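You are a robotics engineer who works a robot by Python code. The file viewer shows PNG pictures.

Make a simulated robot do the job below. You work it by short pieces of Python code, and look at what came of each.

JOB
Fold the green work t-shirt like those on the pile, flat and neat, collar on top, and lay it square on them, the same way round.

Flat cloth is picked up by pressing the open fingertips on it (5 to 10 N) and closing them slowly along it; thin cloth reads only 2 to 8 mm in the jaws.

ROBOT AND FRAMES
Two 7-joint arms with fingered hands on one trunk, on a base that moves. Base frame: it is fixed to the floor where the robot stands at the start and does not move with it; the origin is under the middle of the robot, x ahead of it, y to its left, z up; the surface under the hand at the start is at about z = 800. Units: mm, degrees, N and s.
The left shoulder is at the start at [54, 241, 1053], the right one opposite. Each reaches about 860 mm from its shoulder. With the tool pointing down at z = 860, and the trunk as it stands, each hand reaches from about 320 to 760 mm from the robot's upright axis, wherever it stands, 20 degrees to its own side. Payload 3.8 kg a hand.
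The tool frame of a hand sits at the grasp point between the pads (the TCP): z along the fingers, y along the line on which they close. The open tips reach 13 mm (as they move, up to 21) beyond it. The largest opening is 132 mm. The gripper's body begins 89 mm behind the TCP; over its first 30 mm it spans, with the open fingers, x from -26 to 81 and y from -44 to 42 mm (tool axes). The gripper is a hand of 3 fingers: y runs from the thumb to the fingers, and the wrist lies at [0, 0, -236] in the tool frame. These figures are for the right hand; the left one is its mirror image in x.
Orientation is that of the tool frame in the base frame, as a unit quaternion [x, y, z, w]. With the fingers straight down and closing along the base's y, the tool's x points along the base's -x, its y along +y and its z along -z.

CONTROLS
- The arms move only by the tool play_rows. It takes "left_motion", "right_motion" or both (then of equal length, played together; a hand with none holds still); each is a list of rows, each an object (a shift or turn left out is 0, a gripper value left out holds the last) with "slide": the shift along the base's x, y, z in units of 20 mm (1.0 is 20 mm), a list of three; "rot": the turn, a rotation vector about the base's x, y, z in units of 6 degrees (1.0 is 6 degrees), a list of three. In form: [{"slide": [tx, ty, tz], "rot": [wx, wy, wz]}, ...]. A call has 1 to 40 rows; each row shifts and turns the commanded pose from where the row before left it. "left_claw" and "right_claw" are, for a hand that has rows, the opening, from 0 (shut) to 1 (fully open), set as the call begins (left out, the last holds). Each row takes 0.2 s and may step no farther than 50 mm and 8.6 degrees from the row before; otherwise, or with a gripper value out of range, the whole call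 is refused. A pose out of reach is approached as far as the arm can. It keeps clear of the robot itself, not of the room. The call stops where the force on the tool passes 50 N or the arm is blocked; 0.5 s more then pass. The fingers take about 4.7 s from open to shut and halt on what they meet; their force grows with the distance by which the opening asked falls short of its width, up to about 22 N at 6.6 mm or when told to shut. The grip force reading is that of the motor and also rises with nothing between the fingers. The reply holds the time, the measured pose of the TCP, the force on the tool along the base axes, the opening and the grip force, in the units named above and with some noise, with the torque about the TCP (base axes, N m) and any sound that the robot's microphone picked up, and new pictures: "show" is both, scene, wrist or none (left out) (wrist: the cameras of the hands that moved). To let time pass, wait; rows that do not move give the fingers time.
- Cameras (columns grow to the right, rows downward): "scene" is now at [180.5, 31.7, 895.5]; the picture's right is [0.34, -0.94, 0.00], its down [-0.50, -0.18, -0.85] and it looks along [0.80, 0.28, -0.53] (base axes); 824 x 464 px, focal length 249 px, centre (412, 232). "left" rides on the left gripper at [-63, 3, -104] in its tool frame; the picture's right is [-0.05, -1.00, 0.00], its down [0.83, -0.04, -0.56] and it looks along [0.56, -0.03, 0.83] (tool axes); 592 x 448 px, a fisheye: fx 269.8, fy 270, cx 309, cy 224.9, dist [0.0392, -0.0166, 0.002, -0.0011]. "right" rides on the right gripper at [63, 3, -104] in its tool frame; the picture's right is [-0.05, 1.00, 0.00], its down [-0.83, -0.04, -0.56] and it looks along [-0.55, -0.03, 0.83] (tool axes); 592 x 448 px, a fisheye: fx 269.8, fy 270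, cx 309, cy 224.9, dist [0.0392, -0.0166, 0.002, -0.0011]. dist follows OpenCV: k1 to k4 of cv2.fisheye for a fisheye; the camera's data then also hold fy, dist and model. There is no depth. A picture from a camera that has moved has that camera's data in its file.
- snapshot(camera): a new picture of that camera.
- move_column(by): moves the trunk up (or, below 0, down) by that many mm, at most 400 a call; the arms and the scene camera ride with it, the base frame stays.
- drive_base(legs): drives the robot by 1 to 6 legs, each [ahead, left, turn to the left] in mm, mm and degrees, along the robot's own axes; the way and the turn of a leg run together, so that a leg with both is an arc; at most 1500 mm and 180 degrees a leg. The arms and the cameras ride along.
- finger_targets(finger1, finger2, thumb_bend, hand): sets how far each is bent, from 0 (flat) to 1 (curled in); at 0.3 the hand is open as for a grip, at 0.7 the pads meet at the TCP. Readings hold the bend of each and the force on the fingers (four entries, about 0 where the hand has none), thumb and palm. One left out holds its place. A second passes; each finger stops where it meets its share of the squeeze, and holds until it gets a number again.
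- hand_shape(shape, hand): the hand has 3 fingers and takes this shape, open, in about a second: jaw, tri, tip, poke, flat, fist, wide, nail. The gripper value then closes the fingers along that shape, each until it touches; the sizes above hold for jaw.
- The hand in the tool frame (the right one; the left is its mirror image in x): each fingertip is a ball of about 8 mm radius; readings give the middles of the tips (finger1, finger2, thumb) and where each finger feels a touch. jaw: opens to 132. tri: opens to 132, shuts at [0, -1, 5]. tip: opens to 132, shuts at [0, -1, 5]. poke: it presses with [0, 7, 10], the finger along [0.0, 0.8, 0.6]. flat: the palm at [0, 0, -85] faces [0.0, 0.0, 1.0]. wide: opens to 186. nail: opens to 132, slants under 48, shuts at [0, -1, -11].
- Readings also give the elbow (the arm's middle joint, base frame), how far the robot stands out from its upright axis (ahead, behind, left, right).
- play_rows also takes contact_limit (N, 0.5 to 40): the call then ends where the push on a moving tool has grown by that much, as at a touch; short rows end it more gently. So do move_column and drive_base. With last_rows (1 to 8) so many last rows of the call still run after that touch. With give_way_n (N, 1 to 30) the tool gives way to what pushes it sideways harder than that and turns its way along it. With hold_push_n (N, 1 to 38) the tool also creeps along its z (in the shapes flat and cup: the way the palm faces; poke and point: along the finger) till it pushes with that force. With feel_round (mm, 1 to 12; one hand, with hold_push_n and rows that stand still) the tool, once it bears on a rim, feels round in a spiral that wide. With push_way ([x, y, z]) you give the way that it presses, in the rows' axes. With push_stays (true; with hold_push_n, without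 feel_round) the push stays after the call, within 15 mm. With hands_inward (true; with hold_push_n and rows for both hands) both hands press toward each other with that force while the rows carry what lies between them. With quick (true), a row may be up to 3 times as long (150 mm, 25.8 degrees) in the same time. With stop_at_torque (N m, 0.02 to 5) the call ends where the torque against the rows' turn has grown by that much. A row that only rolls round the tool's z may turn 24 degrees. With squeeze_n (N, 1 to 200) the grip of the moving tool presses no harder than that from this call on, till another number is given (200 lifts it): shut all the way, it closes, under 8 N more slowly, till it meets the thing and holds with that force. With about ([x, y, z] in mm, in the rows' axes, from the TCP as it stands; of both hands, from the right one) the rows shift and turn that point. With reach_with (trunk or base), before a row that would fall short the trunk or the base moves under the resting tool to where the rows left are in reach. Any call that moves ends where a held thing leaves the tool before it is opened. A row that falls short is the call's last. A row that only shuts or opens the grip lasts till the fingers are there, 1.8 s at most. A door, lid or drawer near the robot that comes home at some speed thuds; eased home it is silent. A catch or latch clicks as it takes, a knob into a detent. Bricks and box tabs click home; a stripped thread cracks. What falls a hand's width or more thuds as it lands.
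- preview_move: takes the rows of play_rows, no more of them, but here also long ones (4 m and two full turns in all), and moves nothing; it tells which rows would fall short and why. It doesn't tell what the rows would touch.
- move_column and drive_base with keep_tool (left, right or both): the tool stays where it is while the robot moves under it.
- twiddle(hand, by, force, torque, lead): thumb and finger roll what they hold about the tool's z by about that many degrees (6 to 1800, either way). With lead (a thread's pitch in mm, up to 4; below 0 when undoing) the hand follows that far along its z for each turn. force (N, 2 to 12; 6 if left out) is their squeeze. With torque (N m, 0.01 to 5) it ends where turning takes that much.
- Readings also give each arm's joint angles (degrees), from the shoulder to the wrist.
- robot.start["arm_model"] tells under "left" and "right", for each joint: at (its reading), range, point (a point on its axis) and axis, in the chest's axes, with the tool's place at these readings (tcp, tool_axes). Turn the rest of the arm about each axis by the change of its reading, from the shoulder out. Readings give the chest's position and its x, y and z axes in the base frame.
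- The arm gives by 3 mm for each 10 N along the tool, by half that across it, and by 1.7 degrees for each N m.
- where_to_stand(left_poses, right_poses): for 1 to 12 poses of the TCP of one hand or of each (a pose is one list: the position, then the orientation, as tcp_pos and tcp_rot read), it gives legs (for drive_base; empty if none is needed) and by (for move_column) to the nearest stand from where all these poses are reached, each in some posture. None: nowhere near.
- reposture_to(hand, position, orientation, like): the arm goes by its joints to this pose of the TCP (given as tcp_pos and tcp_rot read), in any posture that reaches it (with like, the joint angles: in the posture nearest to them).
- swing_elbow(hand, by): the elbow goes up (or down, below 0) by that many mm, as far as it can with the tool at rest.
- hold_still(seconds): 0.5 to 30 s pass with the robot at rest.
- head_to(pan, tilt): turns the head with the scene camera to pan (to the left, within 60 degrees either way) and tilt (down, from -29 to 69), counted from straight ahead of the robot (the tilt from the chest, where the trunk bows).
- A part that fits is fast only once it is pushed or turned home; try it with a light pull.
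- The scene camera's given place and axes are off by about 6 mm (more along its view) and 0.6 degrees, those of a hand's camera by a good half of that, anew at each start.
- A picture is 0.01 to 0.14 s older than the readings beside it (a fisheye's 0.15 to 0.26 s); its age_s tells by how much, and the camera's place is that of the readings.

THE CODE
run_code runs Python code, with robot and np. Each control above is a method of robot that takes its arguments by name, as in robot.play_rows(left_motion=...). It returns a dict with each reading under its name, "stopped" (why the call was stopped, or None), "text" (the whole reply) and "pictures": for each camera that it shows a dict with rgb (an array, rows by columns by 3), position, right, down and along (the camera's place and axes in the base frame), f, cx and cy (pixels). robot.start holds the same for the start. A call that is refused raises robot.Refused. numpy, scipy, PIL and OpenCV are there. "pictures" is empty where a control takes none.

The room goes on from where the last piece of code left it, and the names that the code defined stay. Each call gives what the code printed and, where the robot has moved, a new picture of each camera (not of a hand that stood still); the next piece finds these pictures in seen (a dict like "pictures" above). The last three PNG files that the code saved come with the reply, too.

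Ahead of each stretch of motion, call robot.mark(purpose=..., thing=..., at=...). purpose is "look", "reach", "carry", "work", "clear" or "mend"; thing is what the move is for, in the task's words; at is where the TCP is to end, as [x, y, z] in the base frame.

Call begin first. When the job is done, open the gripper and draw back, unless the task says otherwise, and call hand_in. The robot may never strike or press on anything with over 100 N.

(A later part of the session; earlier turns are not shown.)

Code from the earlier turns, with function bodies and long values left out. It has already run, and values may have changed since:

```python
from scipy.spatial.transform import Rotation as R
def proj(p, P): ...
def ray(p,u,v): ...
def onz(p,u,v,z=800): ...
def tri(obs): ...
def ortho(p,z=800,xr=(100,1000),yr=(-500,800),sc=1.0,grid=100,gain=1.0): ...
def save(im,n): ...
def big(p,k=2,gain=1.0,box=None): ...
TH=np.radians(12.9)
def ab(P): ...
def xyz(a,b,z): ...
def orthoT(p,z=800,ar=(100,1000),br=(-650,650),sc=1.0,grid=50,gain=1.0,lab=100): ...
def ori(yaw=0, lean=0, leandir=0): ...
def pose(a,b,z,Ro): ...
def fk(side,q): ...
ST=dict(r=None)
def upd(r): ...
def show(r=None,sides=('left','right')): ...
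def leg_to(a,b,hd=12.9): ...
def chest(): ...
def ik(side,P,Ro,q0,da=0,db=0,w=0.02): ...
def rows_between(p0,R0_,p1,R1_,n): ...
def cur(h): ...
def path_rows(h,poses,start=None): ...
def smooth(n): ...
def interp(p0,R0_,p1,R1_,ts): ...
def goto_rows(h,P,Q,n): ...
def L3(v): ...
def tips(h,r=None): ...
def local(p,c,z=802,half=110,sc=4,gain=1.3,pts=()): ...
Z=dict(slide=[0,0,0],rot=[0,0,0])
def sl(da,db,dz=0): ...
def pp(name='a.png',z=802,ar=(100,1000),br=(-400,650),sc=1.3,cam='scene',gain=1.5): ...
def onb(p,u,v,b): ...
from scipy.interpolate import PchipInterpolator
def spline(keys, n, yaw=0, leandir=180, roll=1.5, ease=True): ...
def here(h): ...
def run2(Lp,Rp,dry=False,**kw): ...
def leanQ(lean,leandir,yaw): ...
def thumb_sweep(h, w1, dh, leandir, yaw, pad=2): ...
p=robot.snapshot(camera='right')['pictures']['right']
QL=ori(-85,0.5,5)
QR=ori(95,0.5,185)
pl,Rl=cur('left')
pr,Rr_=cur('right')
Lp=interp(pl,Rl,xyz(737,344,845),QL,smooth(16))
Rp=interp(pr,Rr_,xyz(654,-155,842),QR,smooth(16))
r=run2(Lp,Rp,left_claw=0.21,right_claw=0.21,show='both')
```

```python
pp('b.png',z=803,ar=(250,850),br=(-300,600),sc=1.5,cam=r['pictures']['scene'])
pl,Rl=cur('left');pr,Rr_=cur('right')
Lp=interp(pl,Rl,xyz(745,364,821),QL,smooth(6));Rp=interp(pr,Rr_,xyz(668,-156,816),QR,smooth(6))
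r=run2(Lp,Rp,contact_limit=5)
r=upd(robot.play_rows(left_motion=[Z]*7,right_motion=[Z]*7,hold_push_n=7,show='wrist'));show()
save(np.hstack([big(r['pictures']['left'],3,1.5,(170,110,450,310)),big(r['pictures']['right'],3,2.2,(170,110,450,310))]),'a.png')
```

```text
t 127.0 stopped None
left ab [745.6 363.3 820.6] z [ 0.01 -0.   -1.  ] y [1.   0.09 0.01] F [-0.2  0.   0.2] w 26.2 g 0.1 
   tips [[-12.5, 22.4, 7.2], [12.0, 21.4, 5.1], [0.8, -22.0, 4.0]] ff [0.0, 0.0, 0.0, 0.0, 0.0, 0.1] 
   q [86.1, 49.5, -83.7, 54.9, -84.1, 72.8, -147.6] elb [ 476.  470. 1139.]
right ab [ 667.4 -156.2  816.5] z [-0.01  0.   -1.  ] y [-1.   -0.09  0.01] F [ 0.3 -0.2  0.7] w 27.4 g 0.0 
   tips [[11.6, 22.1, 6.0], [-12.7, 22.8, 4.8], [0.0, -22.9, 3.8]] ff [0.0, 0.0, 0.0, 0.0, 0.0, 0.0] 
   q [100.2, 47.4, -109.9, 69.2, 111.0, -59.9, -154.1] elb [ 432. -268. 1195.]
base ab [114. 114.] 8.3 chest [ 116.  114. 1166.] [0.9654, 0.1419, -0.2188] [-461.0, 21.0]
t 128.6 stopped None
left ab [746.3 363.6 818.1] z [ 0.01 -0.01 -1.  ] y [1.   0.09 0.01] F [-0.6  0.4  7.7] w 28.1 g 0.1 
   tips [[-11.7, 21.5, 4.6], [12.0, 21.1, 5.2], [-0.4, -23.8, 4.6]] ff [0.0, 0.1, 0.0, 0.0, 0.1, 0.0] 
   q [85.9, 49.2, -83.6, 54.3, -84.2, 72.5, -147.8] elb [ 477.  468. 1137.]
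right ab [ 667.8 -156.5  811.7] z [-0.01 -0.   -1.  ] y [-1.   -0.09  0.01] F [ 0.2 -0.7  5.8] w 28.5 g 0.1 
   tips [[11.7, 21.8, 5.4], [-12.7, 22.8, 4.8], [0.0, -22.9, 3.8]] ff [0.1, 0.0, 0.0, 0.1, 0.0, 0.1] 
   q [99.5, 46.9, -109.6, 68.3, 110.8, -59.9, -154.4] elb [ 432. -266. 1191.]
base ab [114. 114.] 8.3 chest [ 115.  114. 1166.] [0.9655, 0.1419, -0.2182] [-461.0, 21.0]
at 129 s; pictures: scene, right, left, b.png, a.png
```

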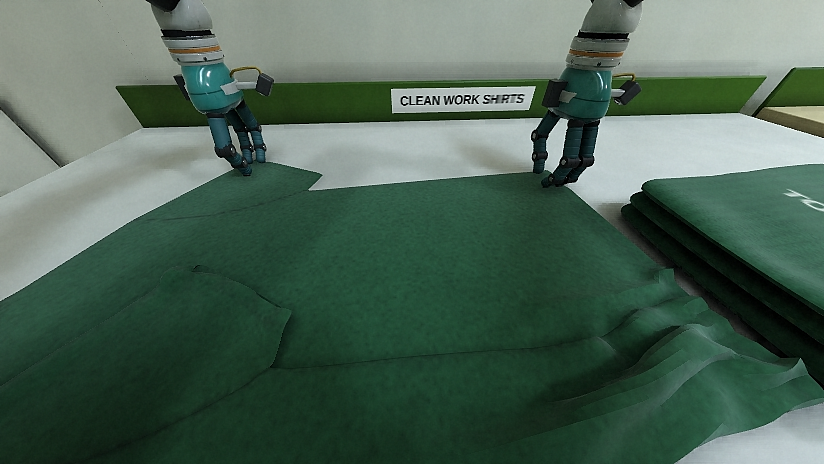

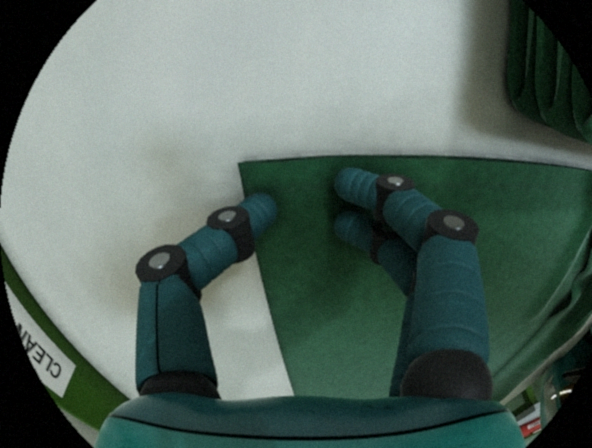

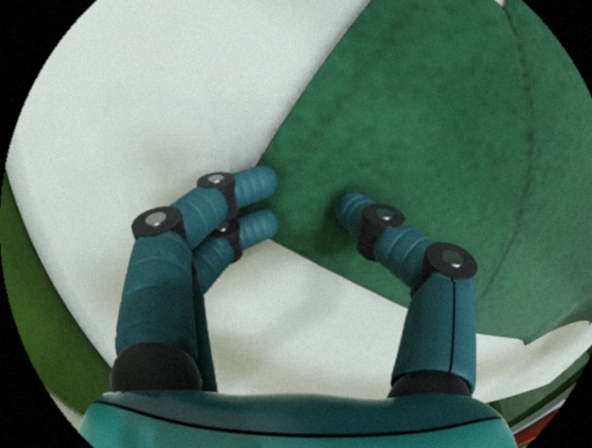

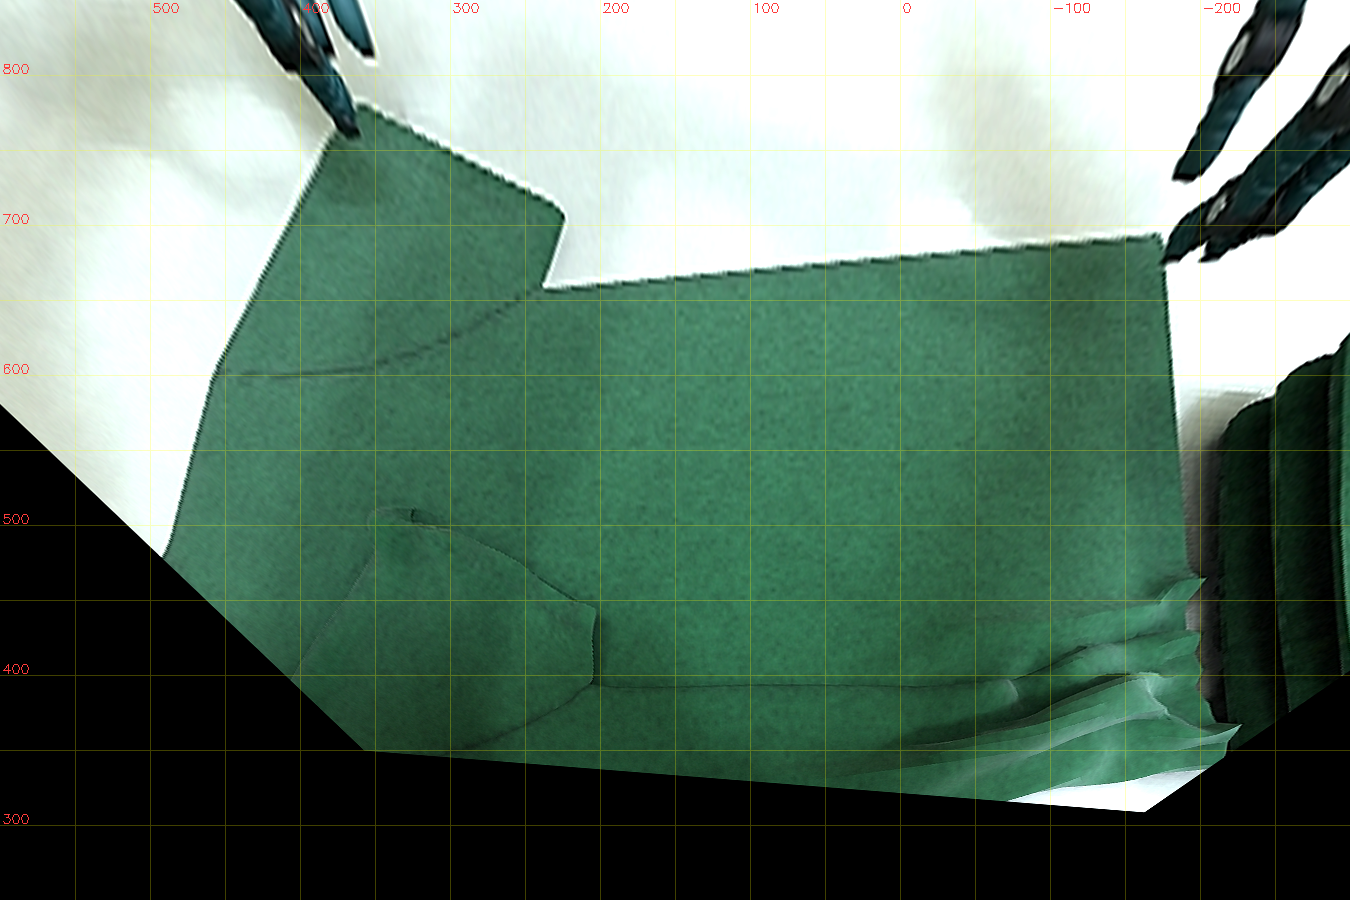

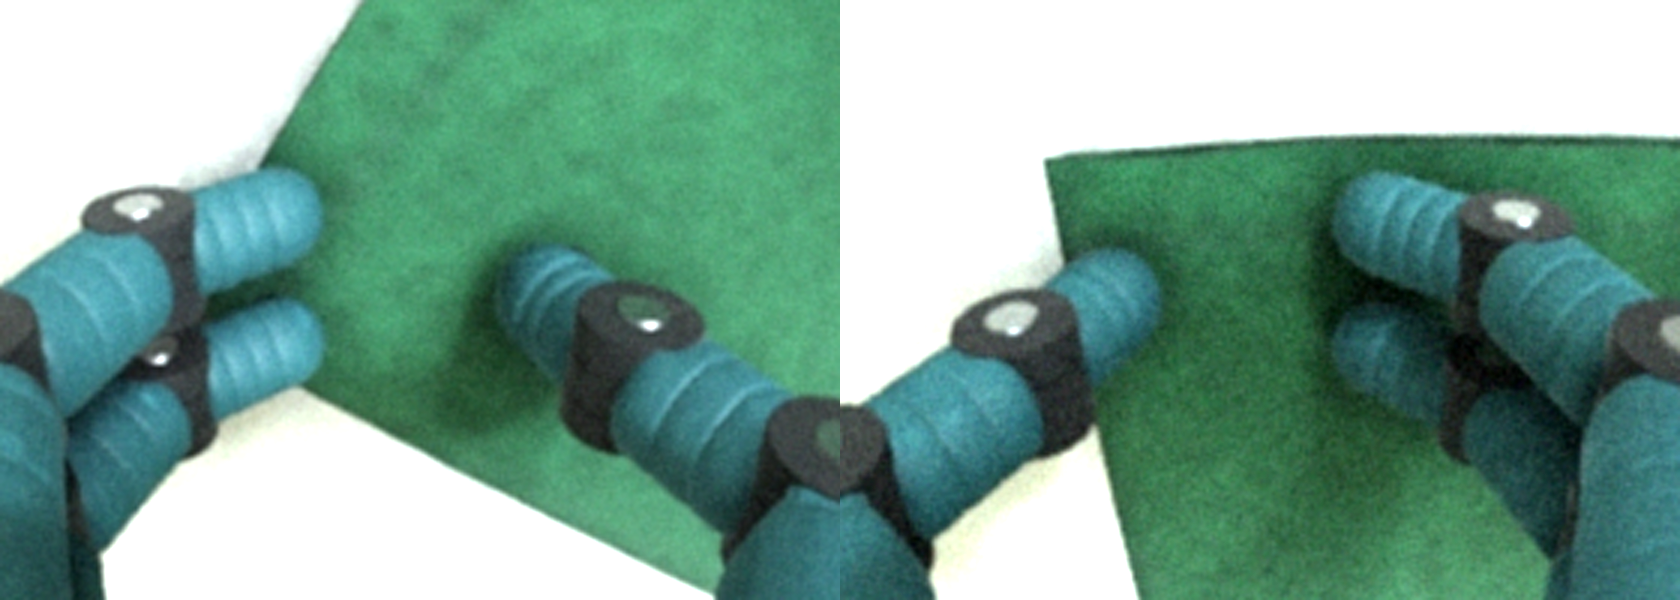

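```python
r=upd(robot.play_rows(left_motion=[sl(-2.2,-0.2)]*5+[Z]*3,right_motion=[sl(-2.2,-0.2)]*5+[Z]*3,left_claw=0,right_claw=0,hold_push_n=7,show='wrist'));show()
save(np.hstack([big(r['pictures']['left'],3,1.5,(170,110,450,310)),big(r['pictures']['right'],3,2.2,(170,110,450,310))]),'a.png')
```

```text
t 130.7 stopped None
left ab [734.9 362.4 818.8] z [ 0.01 -0.01 -1.  ] y [1.   0.09 0.01] F [-0.4 -0.5  6.6] w 0.0 g 22.3 
   tips [[-12.2, 3.9, 4.5], [12.5, 5.0, 6.0], [-0.5, -6.6, 4.2]] ff [0.0, 0.0, 0.1, 0.1, 0.0, 0.1] 
   q [85.6, 51.6, -83.9, 59.6, -84.9, 71.8, -144.8] elb [ 471.  481. 1141.]
right ab [ 657.4 -157.3  812.2] z [-0.01  0.   -1.  ] y [-1.   -0.09  0.01] F [ 0.3 -0.1  7.3] w 0.0 g 22.1 
   tips [[11.9, 5.3, 5.5], [-11.5, 6.3, 6.5], [-0.6, -9.8, 4.8]] ff [0.0, 0.0, 0.0, 0.0, 0.1, 0.0] 
   q [100.0, 48.9, -110.0, 72.5, 109.4, -58.6, -152.1] elb [ 428. -276. 1196.]
base ab [114. 114.] 8.3 chest [ 115.  114. 1166.] [0.9655, 0.142, -0.2181] [-461.0, 21.0]
at 131 s; pictures: scene, right, left, a.png
```

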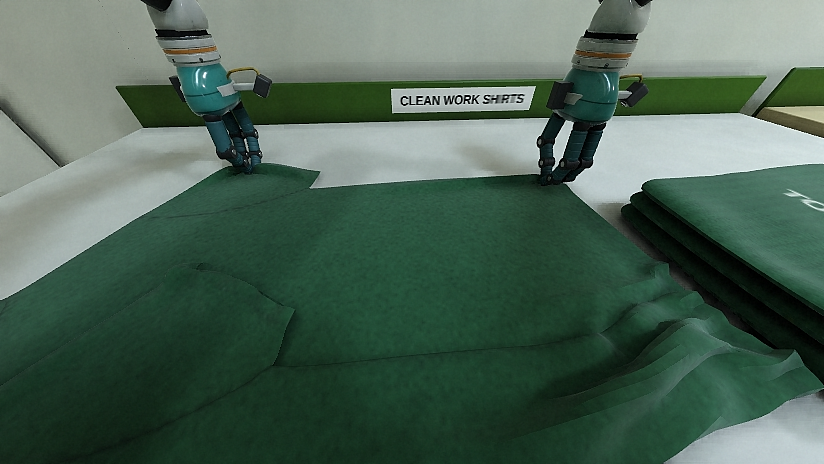

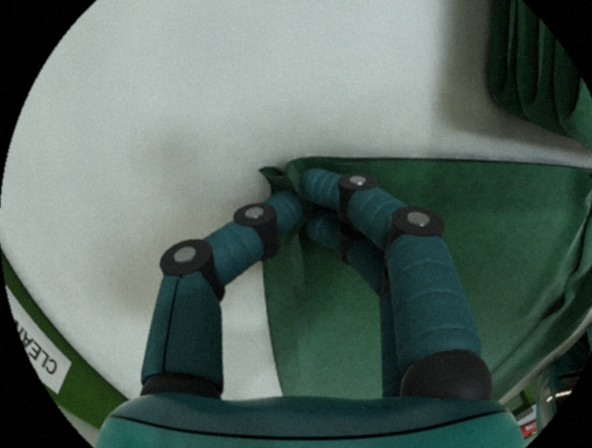

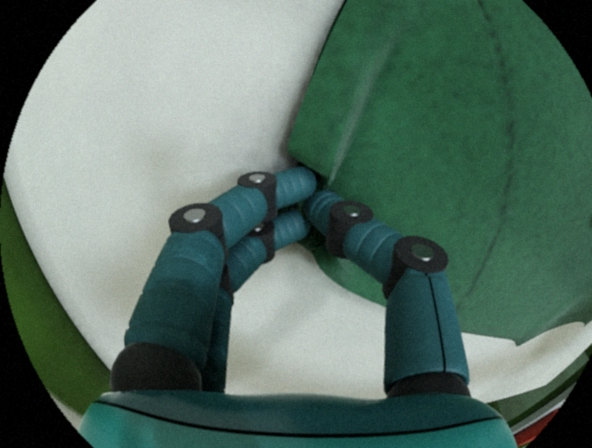

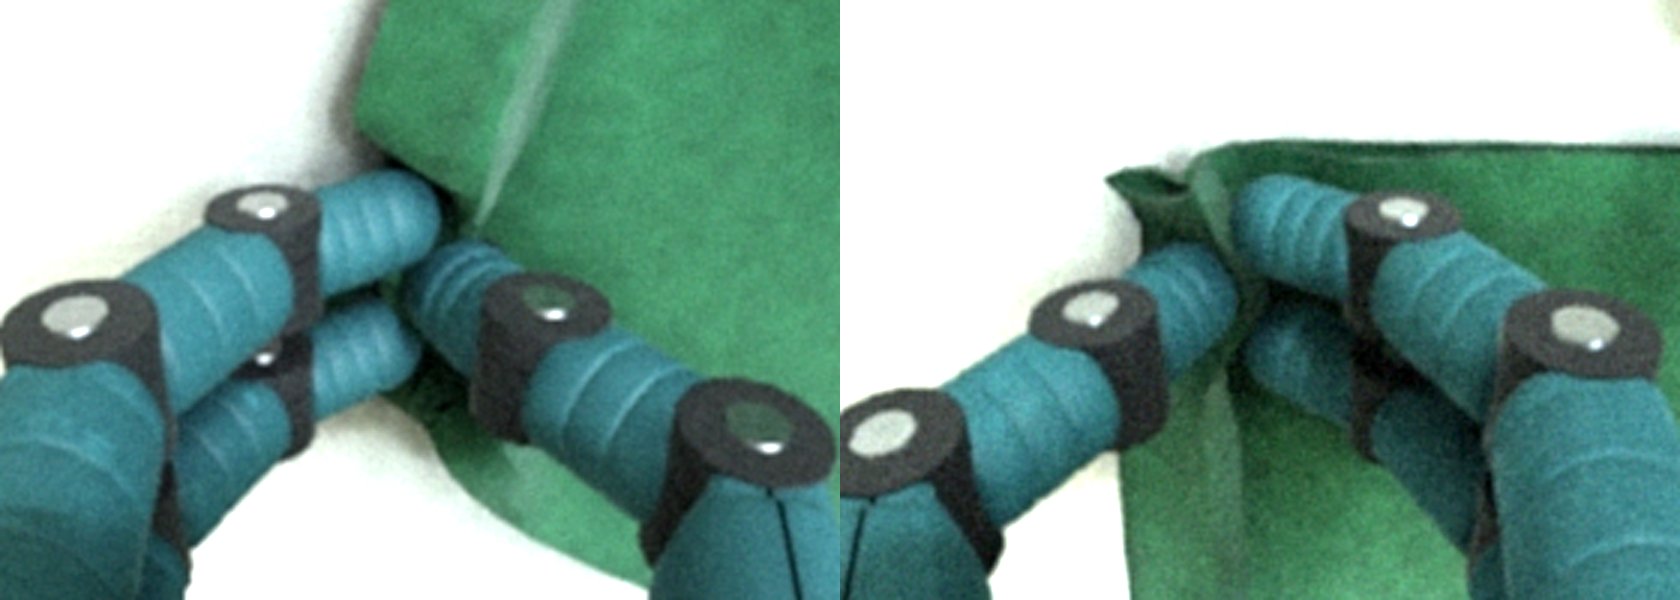

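```python
def spl(keys,n,Q0,leandir,ease=True):
    K=np.array(keys,float); t=np.linspace(0,1,len(K)); f=PchipInterpolator(t,K)
    ts=smooth(n) if ease else np.arange(1,n+1)/n
    d=np.radians(leandir)+TH; ax=np.array([np.sin(d),-np.cos(d),0])
    return [(xyz(*k[:3]),R.from_rotvec(ax*np.radians(k[3]))*Q0) for k in f(ts)]
robot.mark(purpose='work',thing='far side of the t-shirt, folded in',at=L3(xyz(410,334,842)))
Lp=spl([here('left')+[0],(714,360,818+36,5),(652,355,818+90,11),(592,350,818+133,16),(549,346,818+153,20)],18,QL,5)
Rp=spl([here('right')+[0],(657,-157,812+5,3),(645,-158,812+17,12),(622,-160,812+31,22),(600,-162,812+39,30)],18,QR,5)
r=run2(Lp,Rp,show='both')
if r: save(big(r['pictures']['scene'],2,2.0,(0,20,824,400)),'a.png')
```

```text
t 135.0 stopped None
left ab [548.5 345.9 967.5] z [ 0.34  0.03 -0.94] y [0.94 0.08 0.34] F [-0.6 -0.6 -0.3] w 0.0 g 22.0 
   tips [[-12.7, 2.8, 4.9], [11.4, 4.9, 4.6], [-0.5, -6.6, 4.2]] ff [0.0, 0.0, 0.0, 0.0, 0.0, 0.0] 
   q [95.0, 87.6, -81.0, 135.8, -104.1, 74.3, -97.0] elb [ 354.  609. 1249.]
right ab [ 600.  -162.2  847.6] z [ 0.49  0.04 -0.87] y [-0.87 -0.07 -0.49] F [ 0.2 -0.1  0.4] w 0.0 g 22.1 
   tips [[11.9, 5.3, 5.5], [-12.6, 4.0, 5.2], [-0.2, -9.3, 4.5]] ff [0.1, 0.0, 0.0, 0.0, 0.1, 0.0] 
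   q [103.8, 70.6, -117.0, 118.5, 46.1, -42.0, -94.6] elb [ 352. -363. 1241.]
base ab [114. 114.] 8.3 chest [ 116.  114. 1166.] [0.9659, 0.142, -0.2165] [-461.0, 21.0]
at 135 s; pictures: scene, right, left, a.png
```

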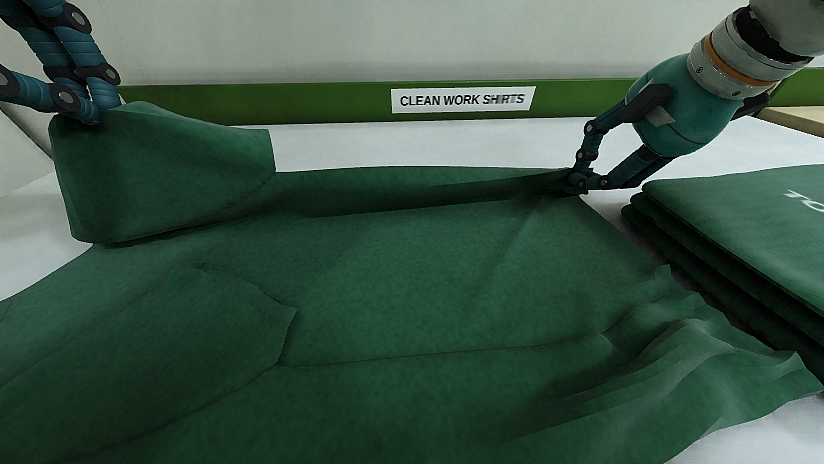

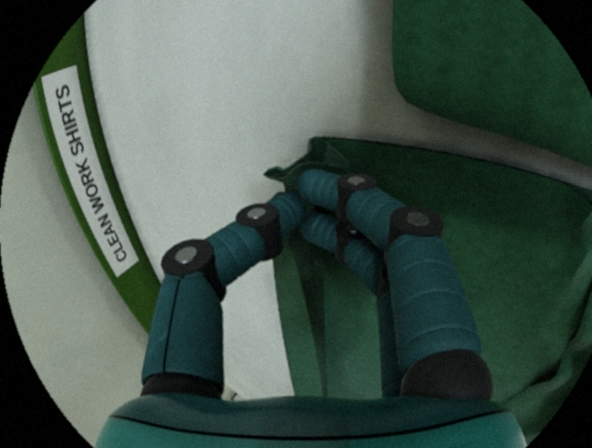

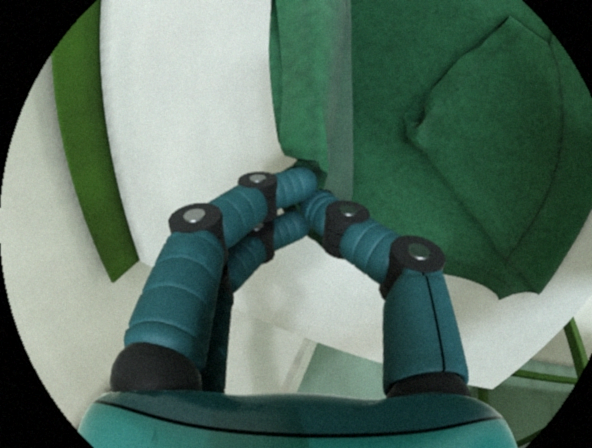

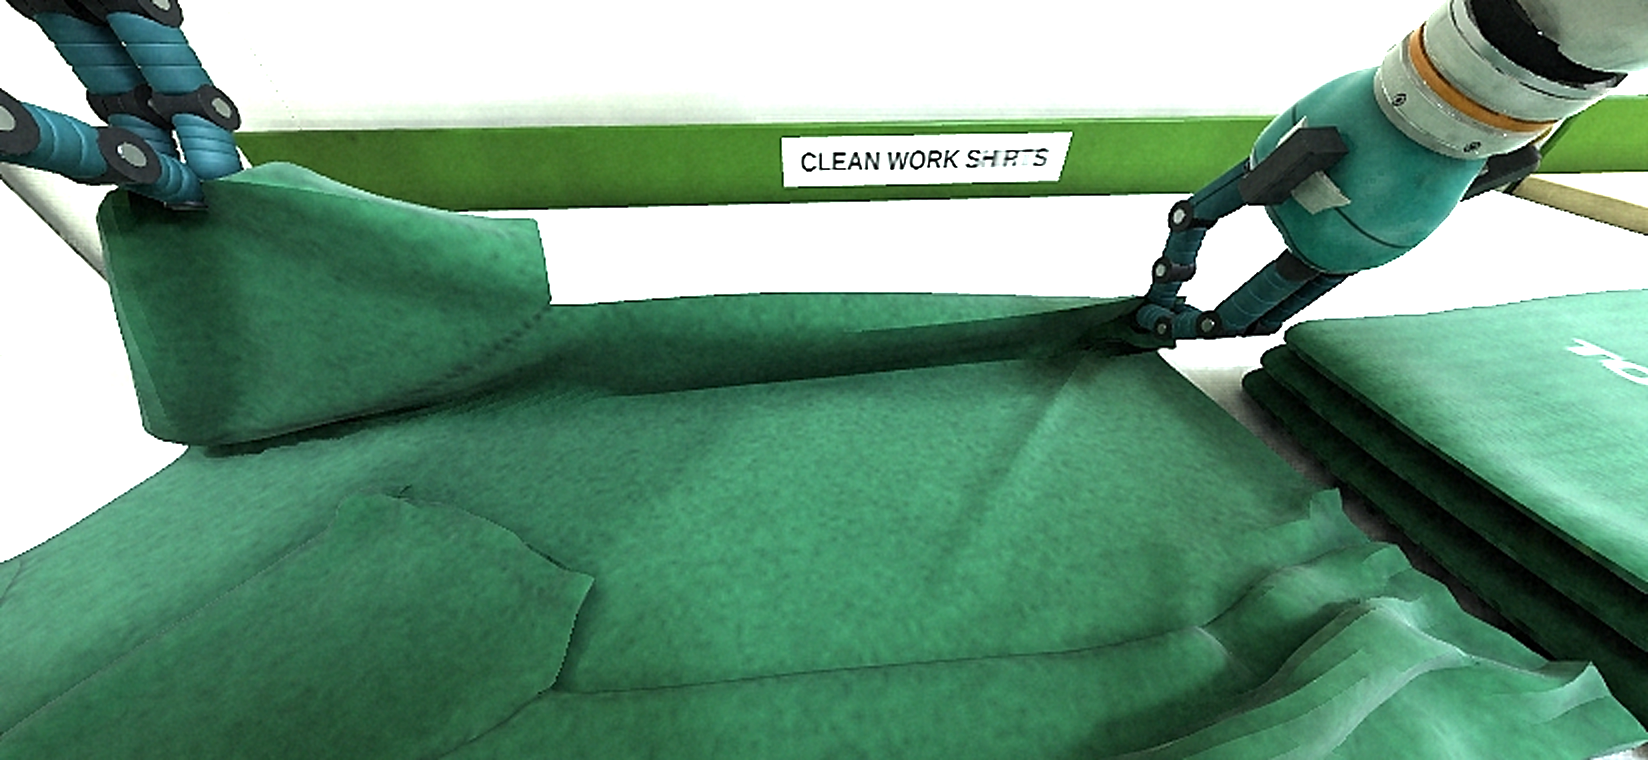

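```python
r=upd(robot.drive_base(legs=[leg_to(15,112,12.9)],keep_tool='both'));show()
Lp=spl([here('left')+[20],(495,341,818+122,23),(450,337,818+78,25),(418,334,818+36,25)],13,QL,5)
Rp=spl([here('right')+[30],(591,-163,812+36,30),(582,-164,812+31,30),(575,-164,812+25,30)],13,QR,5)
r=run2(Lp,Rp,show='both')
if r:
    save(big(r['pictures']['scene'],2,2.0,(0,60,824,400)),'a.png')
    pp('b.png',z=808,ar=(200,750),br=(-300,600),sc=1.5,cam=r['pictures']['scene'])
    save(np.hstack([big(r['pictures']['left'],3,1.5,(130,60,450,330)),big(r['pictures']['right'],3,2.2,(170,60,450,330))]),'c.png')
```

```text
t 141.1 stopped None
left ab [548.1 345.7 967.6] z [ 0.34  0.03 -0.94] y [0.93 0.08 0.35] F [-0.8 -0.7 -0.6] w 0.0 g 22.1 
   tips [[-12.7, 2.8, 4.9], [11.4, 4.9, 4.6], [-0.5, -6.6, 4.2]] ff [0.0, 0.0, 0.0, 0.0, 0.0, 0.0] 
   q [97.0, 71.5, -81.3, 109.4, -101.3, 72.7, -112.3] elb [ 287.  573. 1232.]
right ab [ 597.8 -162.9  847.5] z [ 0.49  0.04 -0.87] y [-0.87 -0.07 -0.49] F [ 0.1 -0.   0.6] w 0.0 g 22.2 
   tips [[11.9, 5.3, 5.5], [-12.6, 4.0, 5.2], [-0.2, -9.3, 4.5]] ff [0.0, 0.0, 0.0, 0.0, 0.0, 0.1] 
   q [105.0, 65.9, -118.9, 100.0, 62.2, -34.0, -108.1] elb [ 306. -325. 1240.]
base ab [ 14. 112.] 12.7 chest [  16.  112. 1166.] [0.9518, 0.2168, -0.2168] [-461.0, 20.0]
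t 144.2 stopped None
left ab [417.5 334.2 853.5] z [ 0.42  0.04 -0.91] y [0.9  0.08 0.42] F [-0.7 -1.  -0.3] w 0.0 g 21.5 
   tips [[-12.7, 2.8, 4.9], [11.4, 4.9, 4.6], [-0.5, -6.6, 4.2]] ff [0.1, 0.0, 0.0, 0.0, 0.0, 0.0] 
   q [81.0, 73.5, -88.9, 137.4, -134.7, 72.6, -81.7] elb [ 265.  600. 1174.]
right ab [ 575.7 -164.1  837.2] z [ 0.49  0.04 -0.87] y [-0.87 -0.07 -0.49] F [ 0.4 -0.1  0.5] w 0.0 g 22.4 
   tips [[11.9, 5.3, 5.5], [-12.6, 4.0, 5.2], [-0.2, -9.3, 4.5]] ff [0.0, 0.0, 0.1, 0.0, 0.1, 0.1] 
   q [102.9, 68.1, -118.2, 104.4, 55.9, -34.8, -103.3] elb [ 297. -336. 1235.]
base ab [ 14. 112.] 12.7 chest [  15.  112. 1166.] [0.9523, 0.2169, -0.2148] [-461.0, 20.0]
at 144 s; pictures: scene, right, left, a.png, b.png, c.png
```

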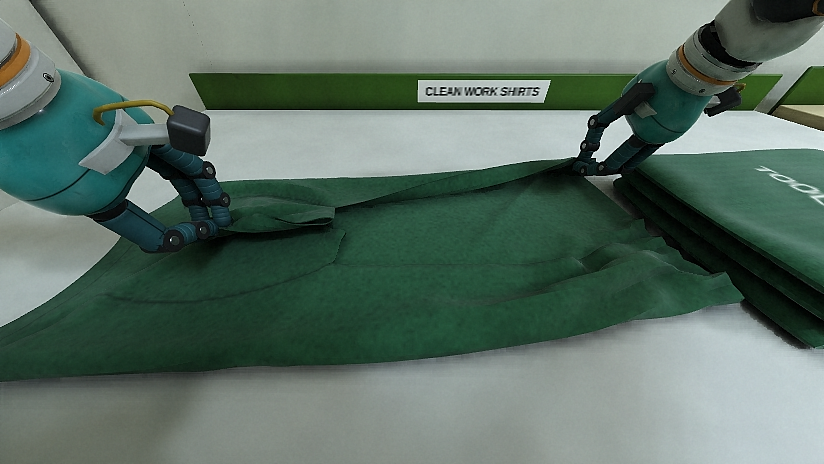

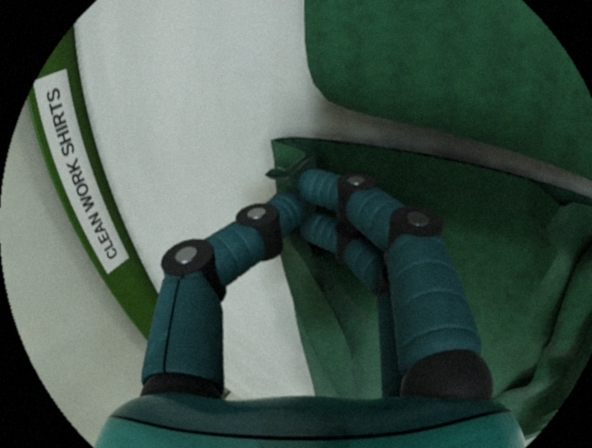

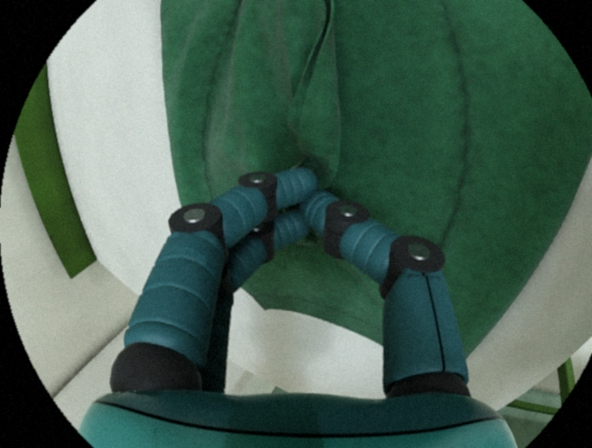

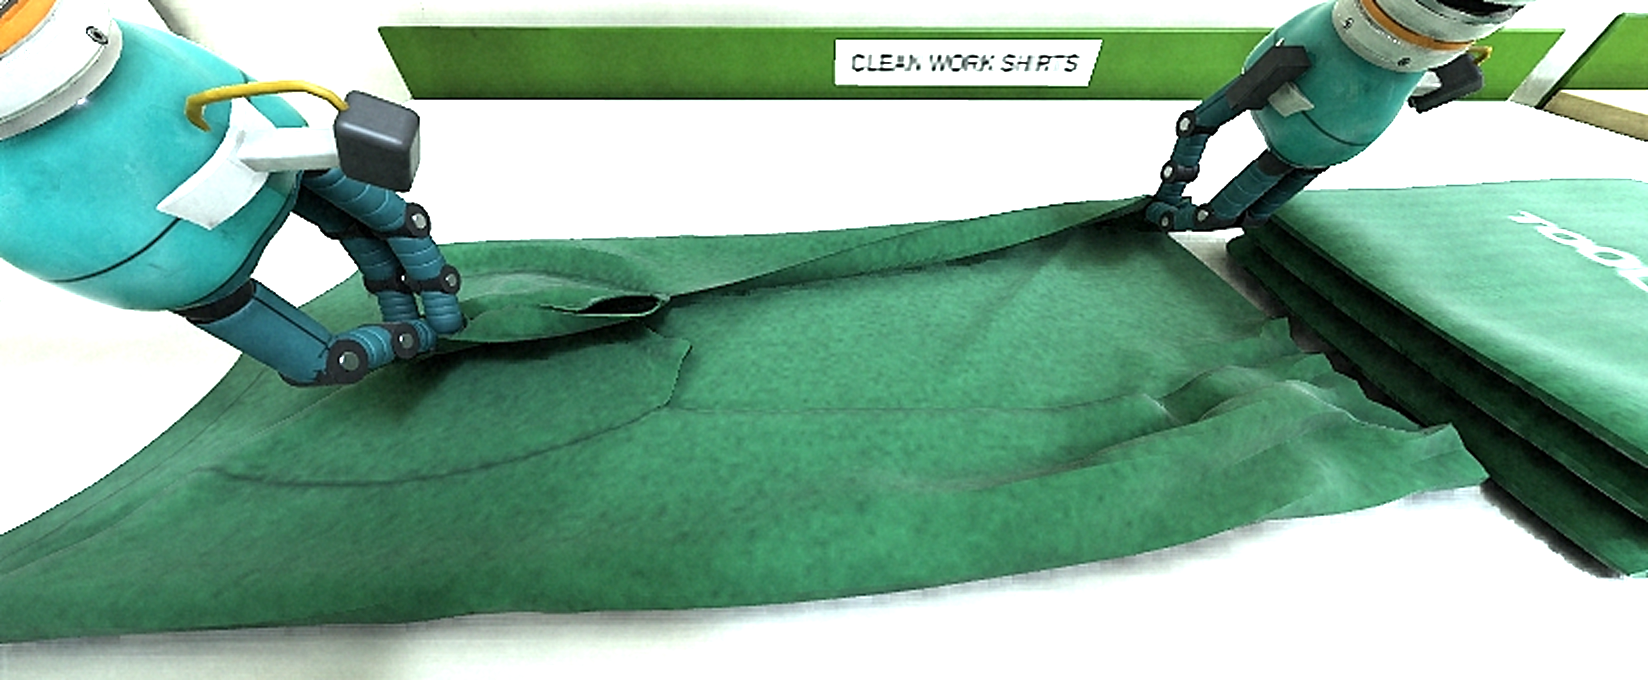

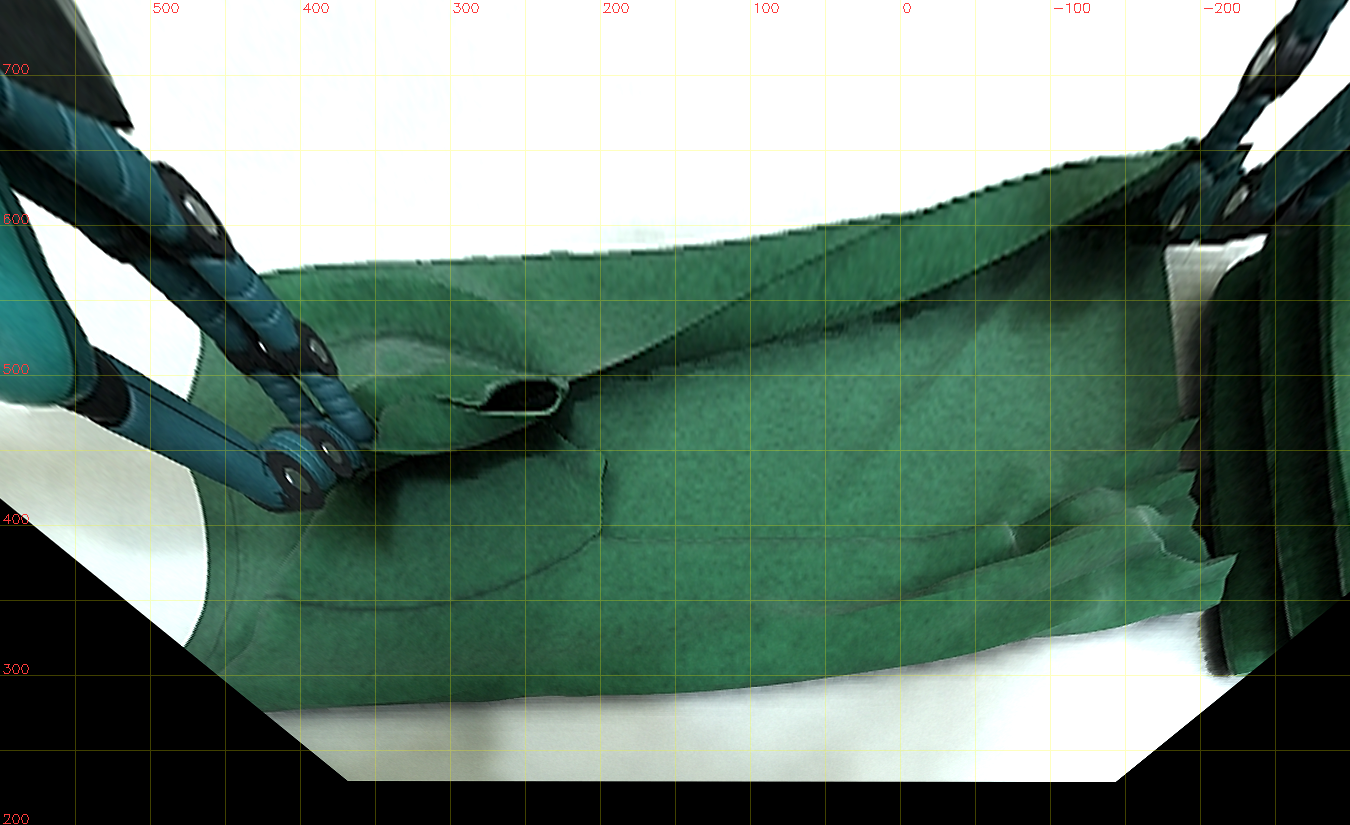

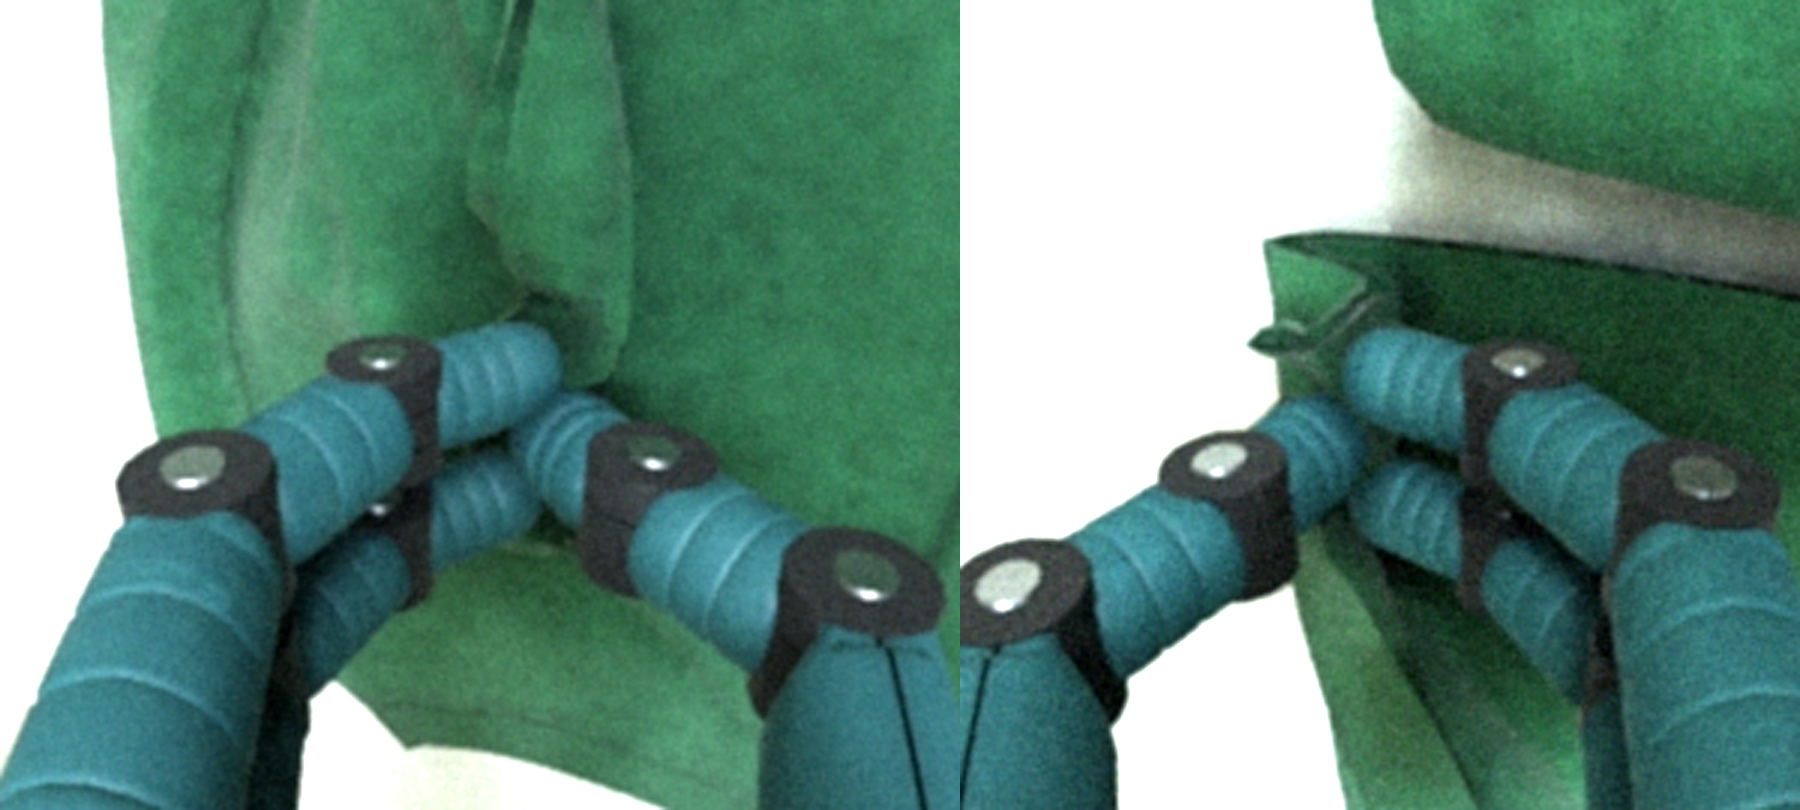

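```python
save(orthoT(seen['left'],810,(220,650),(150,560),2.2,gain=1.4,lab=50),'a.png')
save(orthoT(seen['right'],808,(330,700),(-260,150),2.2,gain=2.0,lab=50),'b.png')
```

```text
at 144 s; pictures: a.png, b.png
```

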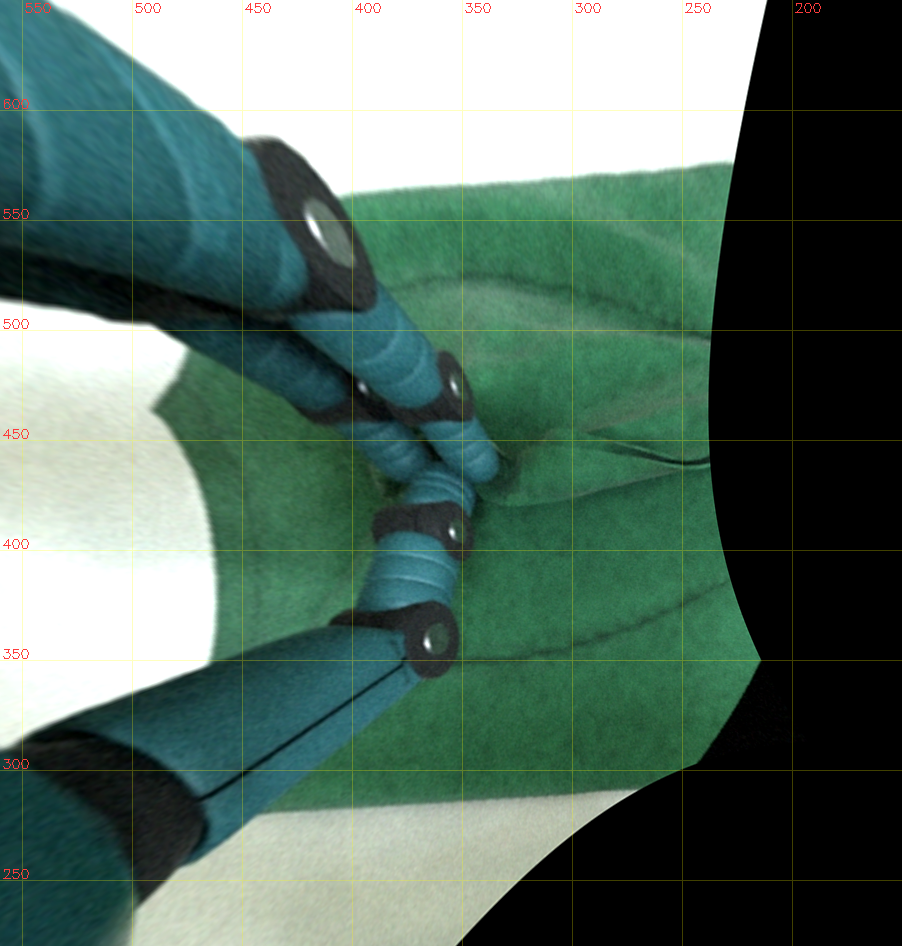

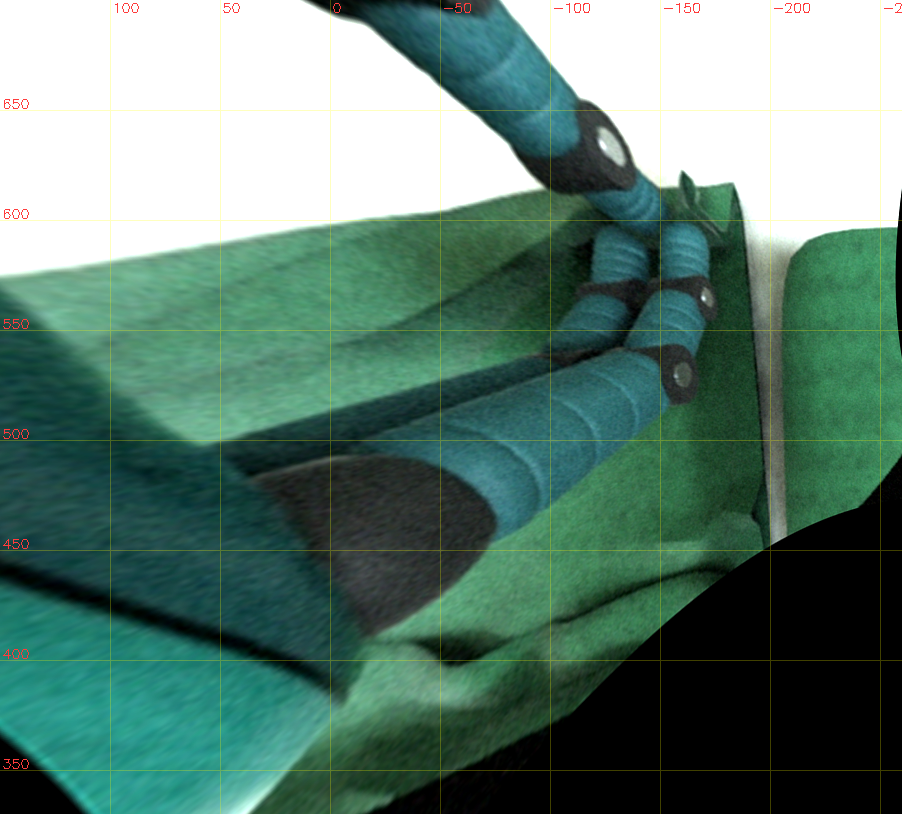

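```python
Lp=spl([here('left')+[25],(397,332,818+34,21),(378,331,818+30,17)],8,QL,5)
Rp=spl([here('right')+[30],(557,-165,812+26,27),(540,-166,812+24,24)],8,QR,5)
r=run2(Lp,Rp,show='both')
if r:
    save(big(r['pictures']['scene'],2,2.0,(0,60,824,400)),'a.png')
    save(np.hstack([orthoT(r['pictures']['left'],812,(220,650),(150,560),2,gain=1.4,lab=50),orthoT(r['pictures']['right'],808,(270,700),(-260,150),2,gain=2.0,lab=50)]),'b.png')
```

```text
t 146.8 stopped None
left ab [378.6 330.7 848.4] z [ 0.31  0.03 -0.95] y [0.95 0.08 0.31] F [-0.4 -0.8 -0.1] w 0.0 g 22.1 
   tips [[-12.7, 2.8, 4.9], [11.4, 4.9, 4.6], [-0.5, -6.6, 4.2]] ff [0.0, 0.0, 0.1, 0.1, 0.0, 0.1] 
   q [81.0, 73.9, -88.6, 140.0, -127.5, 73.6, -82.3] elb [ 263.  600. 1176.]
right ab [ 539.7 -165.9  835.9] z [ 0.4   0.03 -0.92] y [-0.91 -0.08 -0.4 ] F [0.5 0.2 0.6] w 0.0 g 22.5 
   tips [[11.9, 5.3, 5.5], [-12.6, 4.0, 5.2], [-0.2, -9.3, 4.5]] ff [0.1, 0.1, 0.1, 0.1, 0.0, 0.0] 
   q [105.4, 69.8, -120.3, 108.5, 63.6, -37.2, -108.2] elb [ 290. -340. 1246.]
base ab [ 14. 112.] 12.7 chest [  15.  112. 1166.] [0.9523, 0.2169, -0.2148] [-461.0, 20.0]
at 147 s; pictures: scene, right, left, a.png, b.png
```

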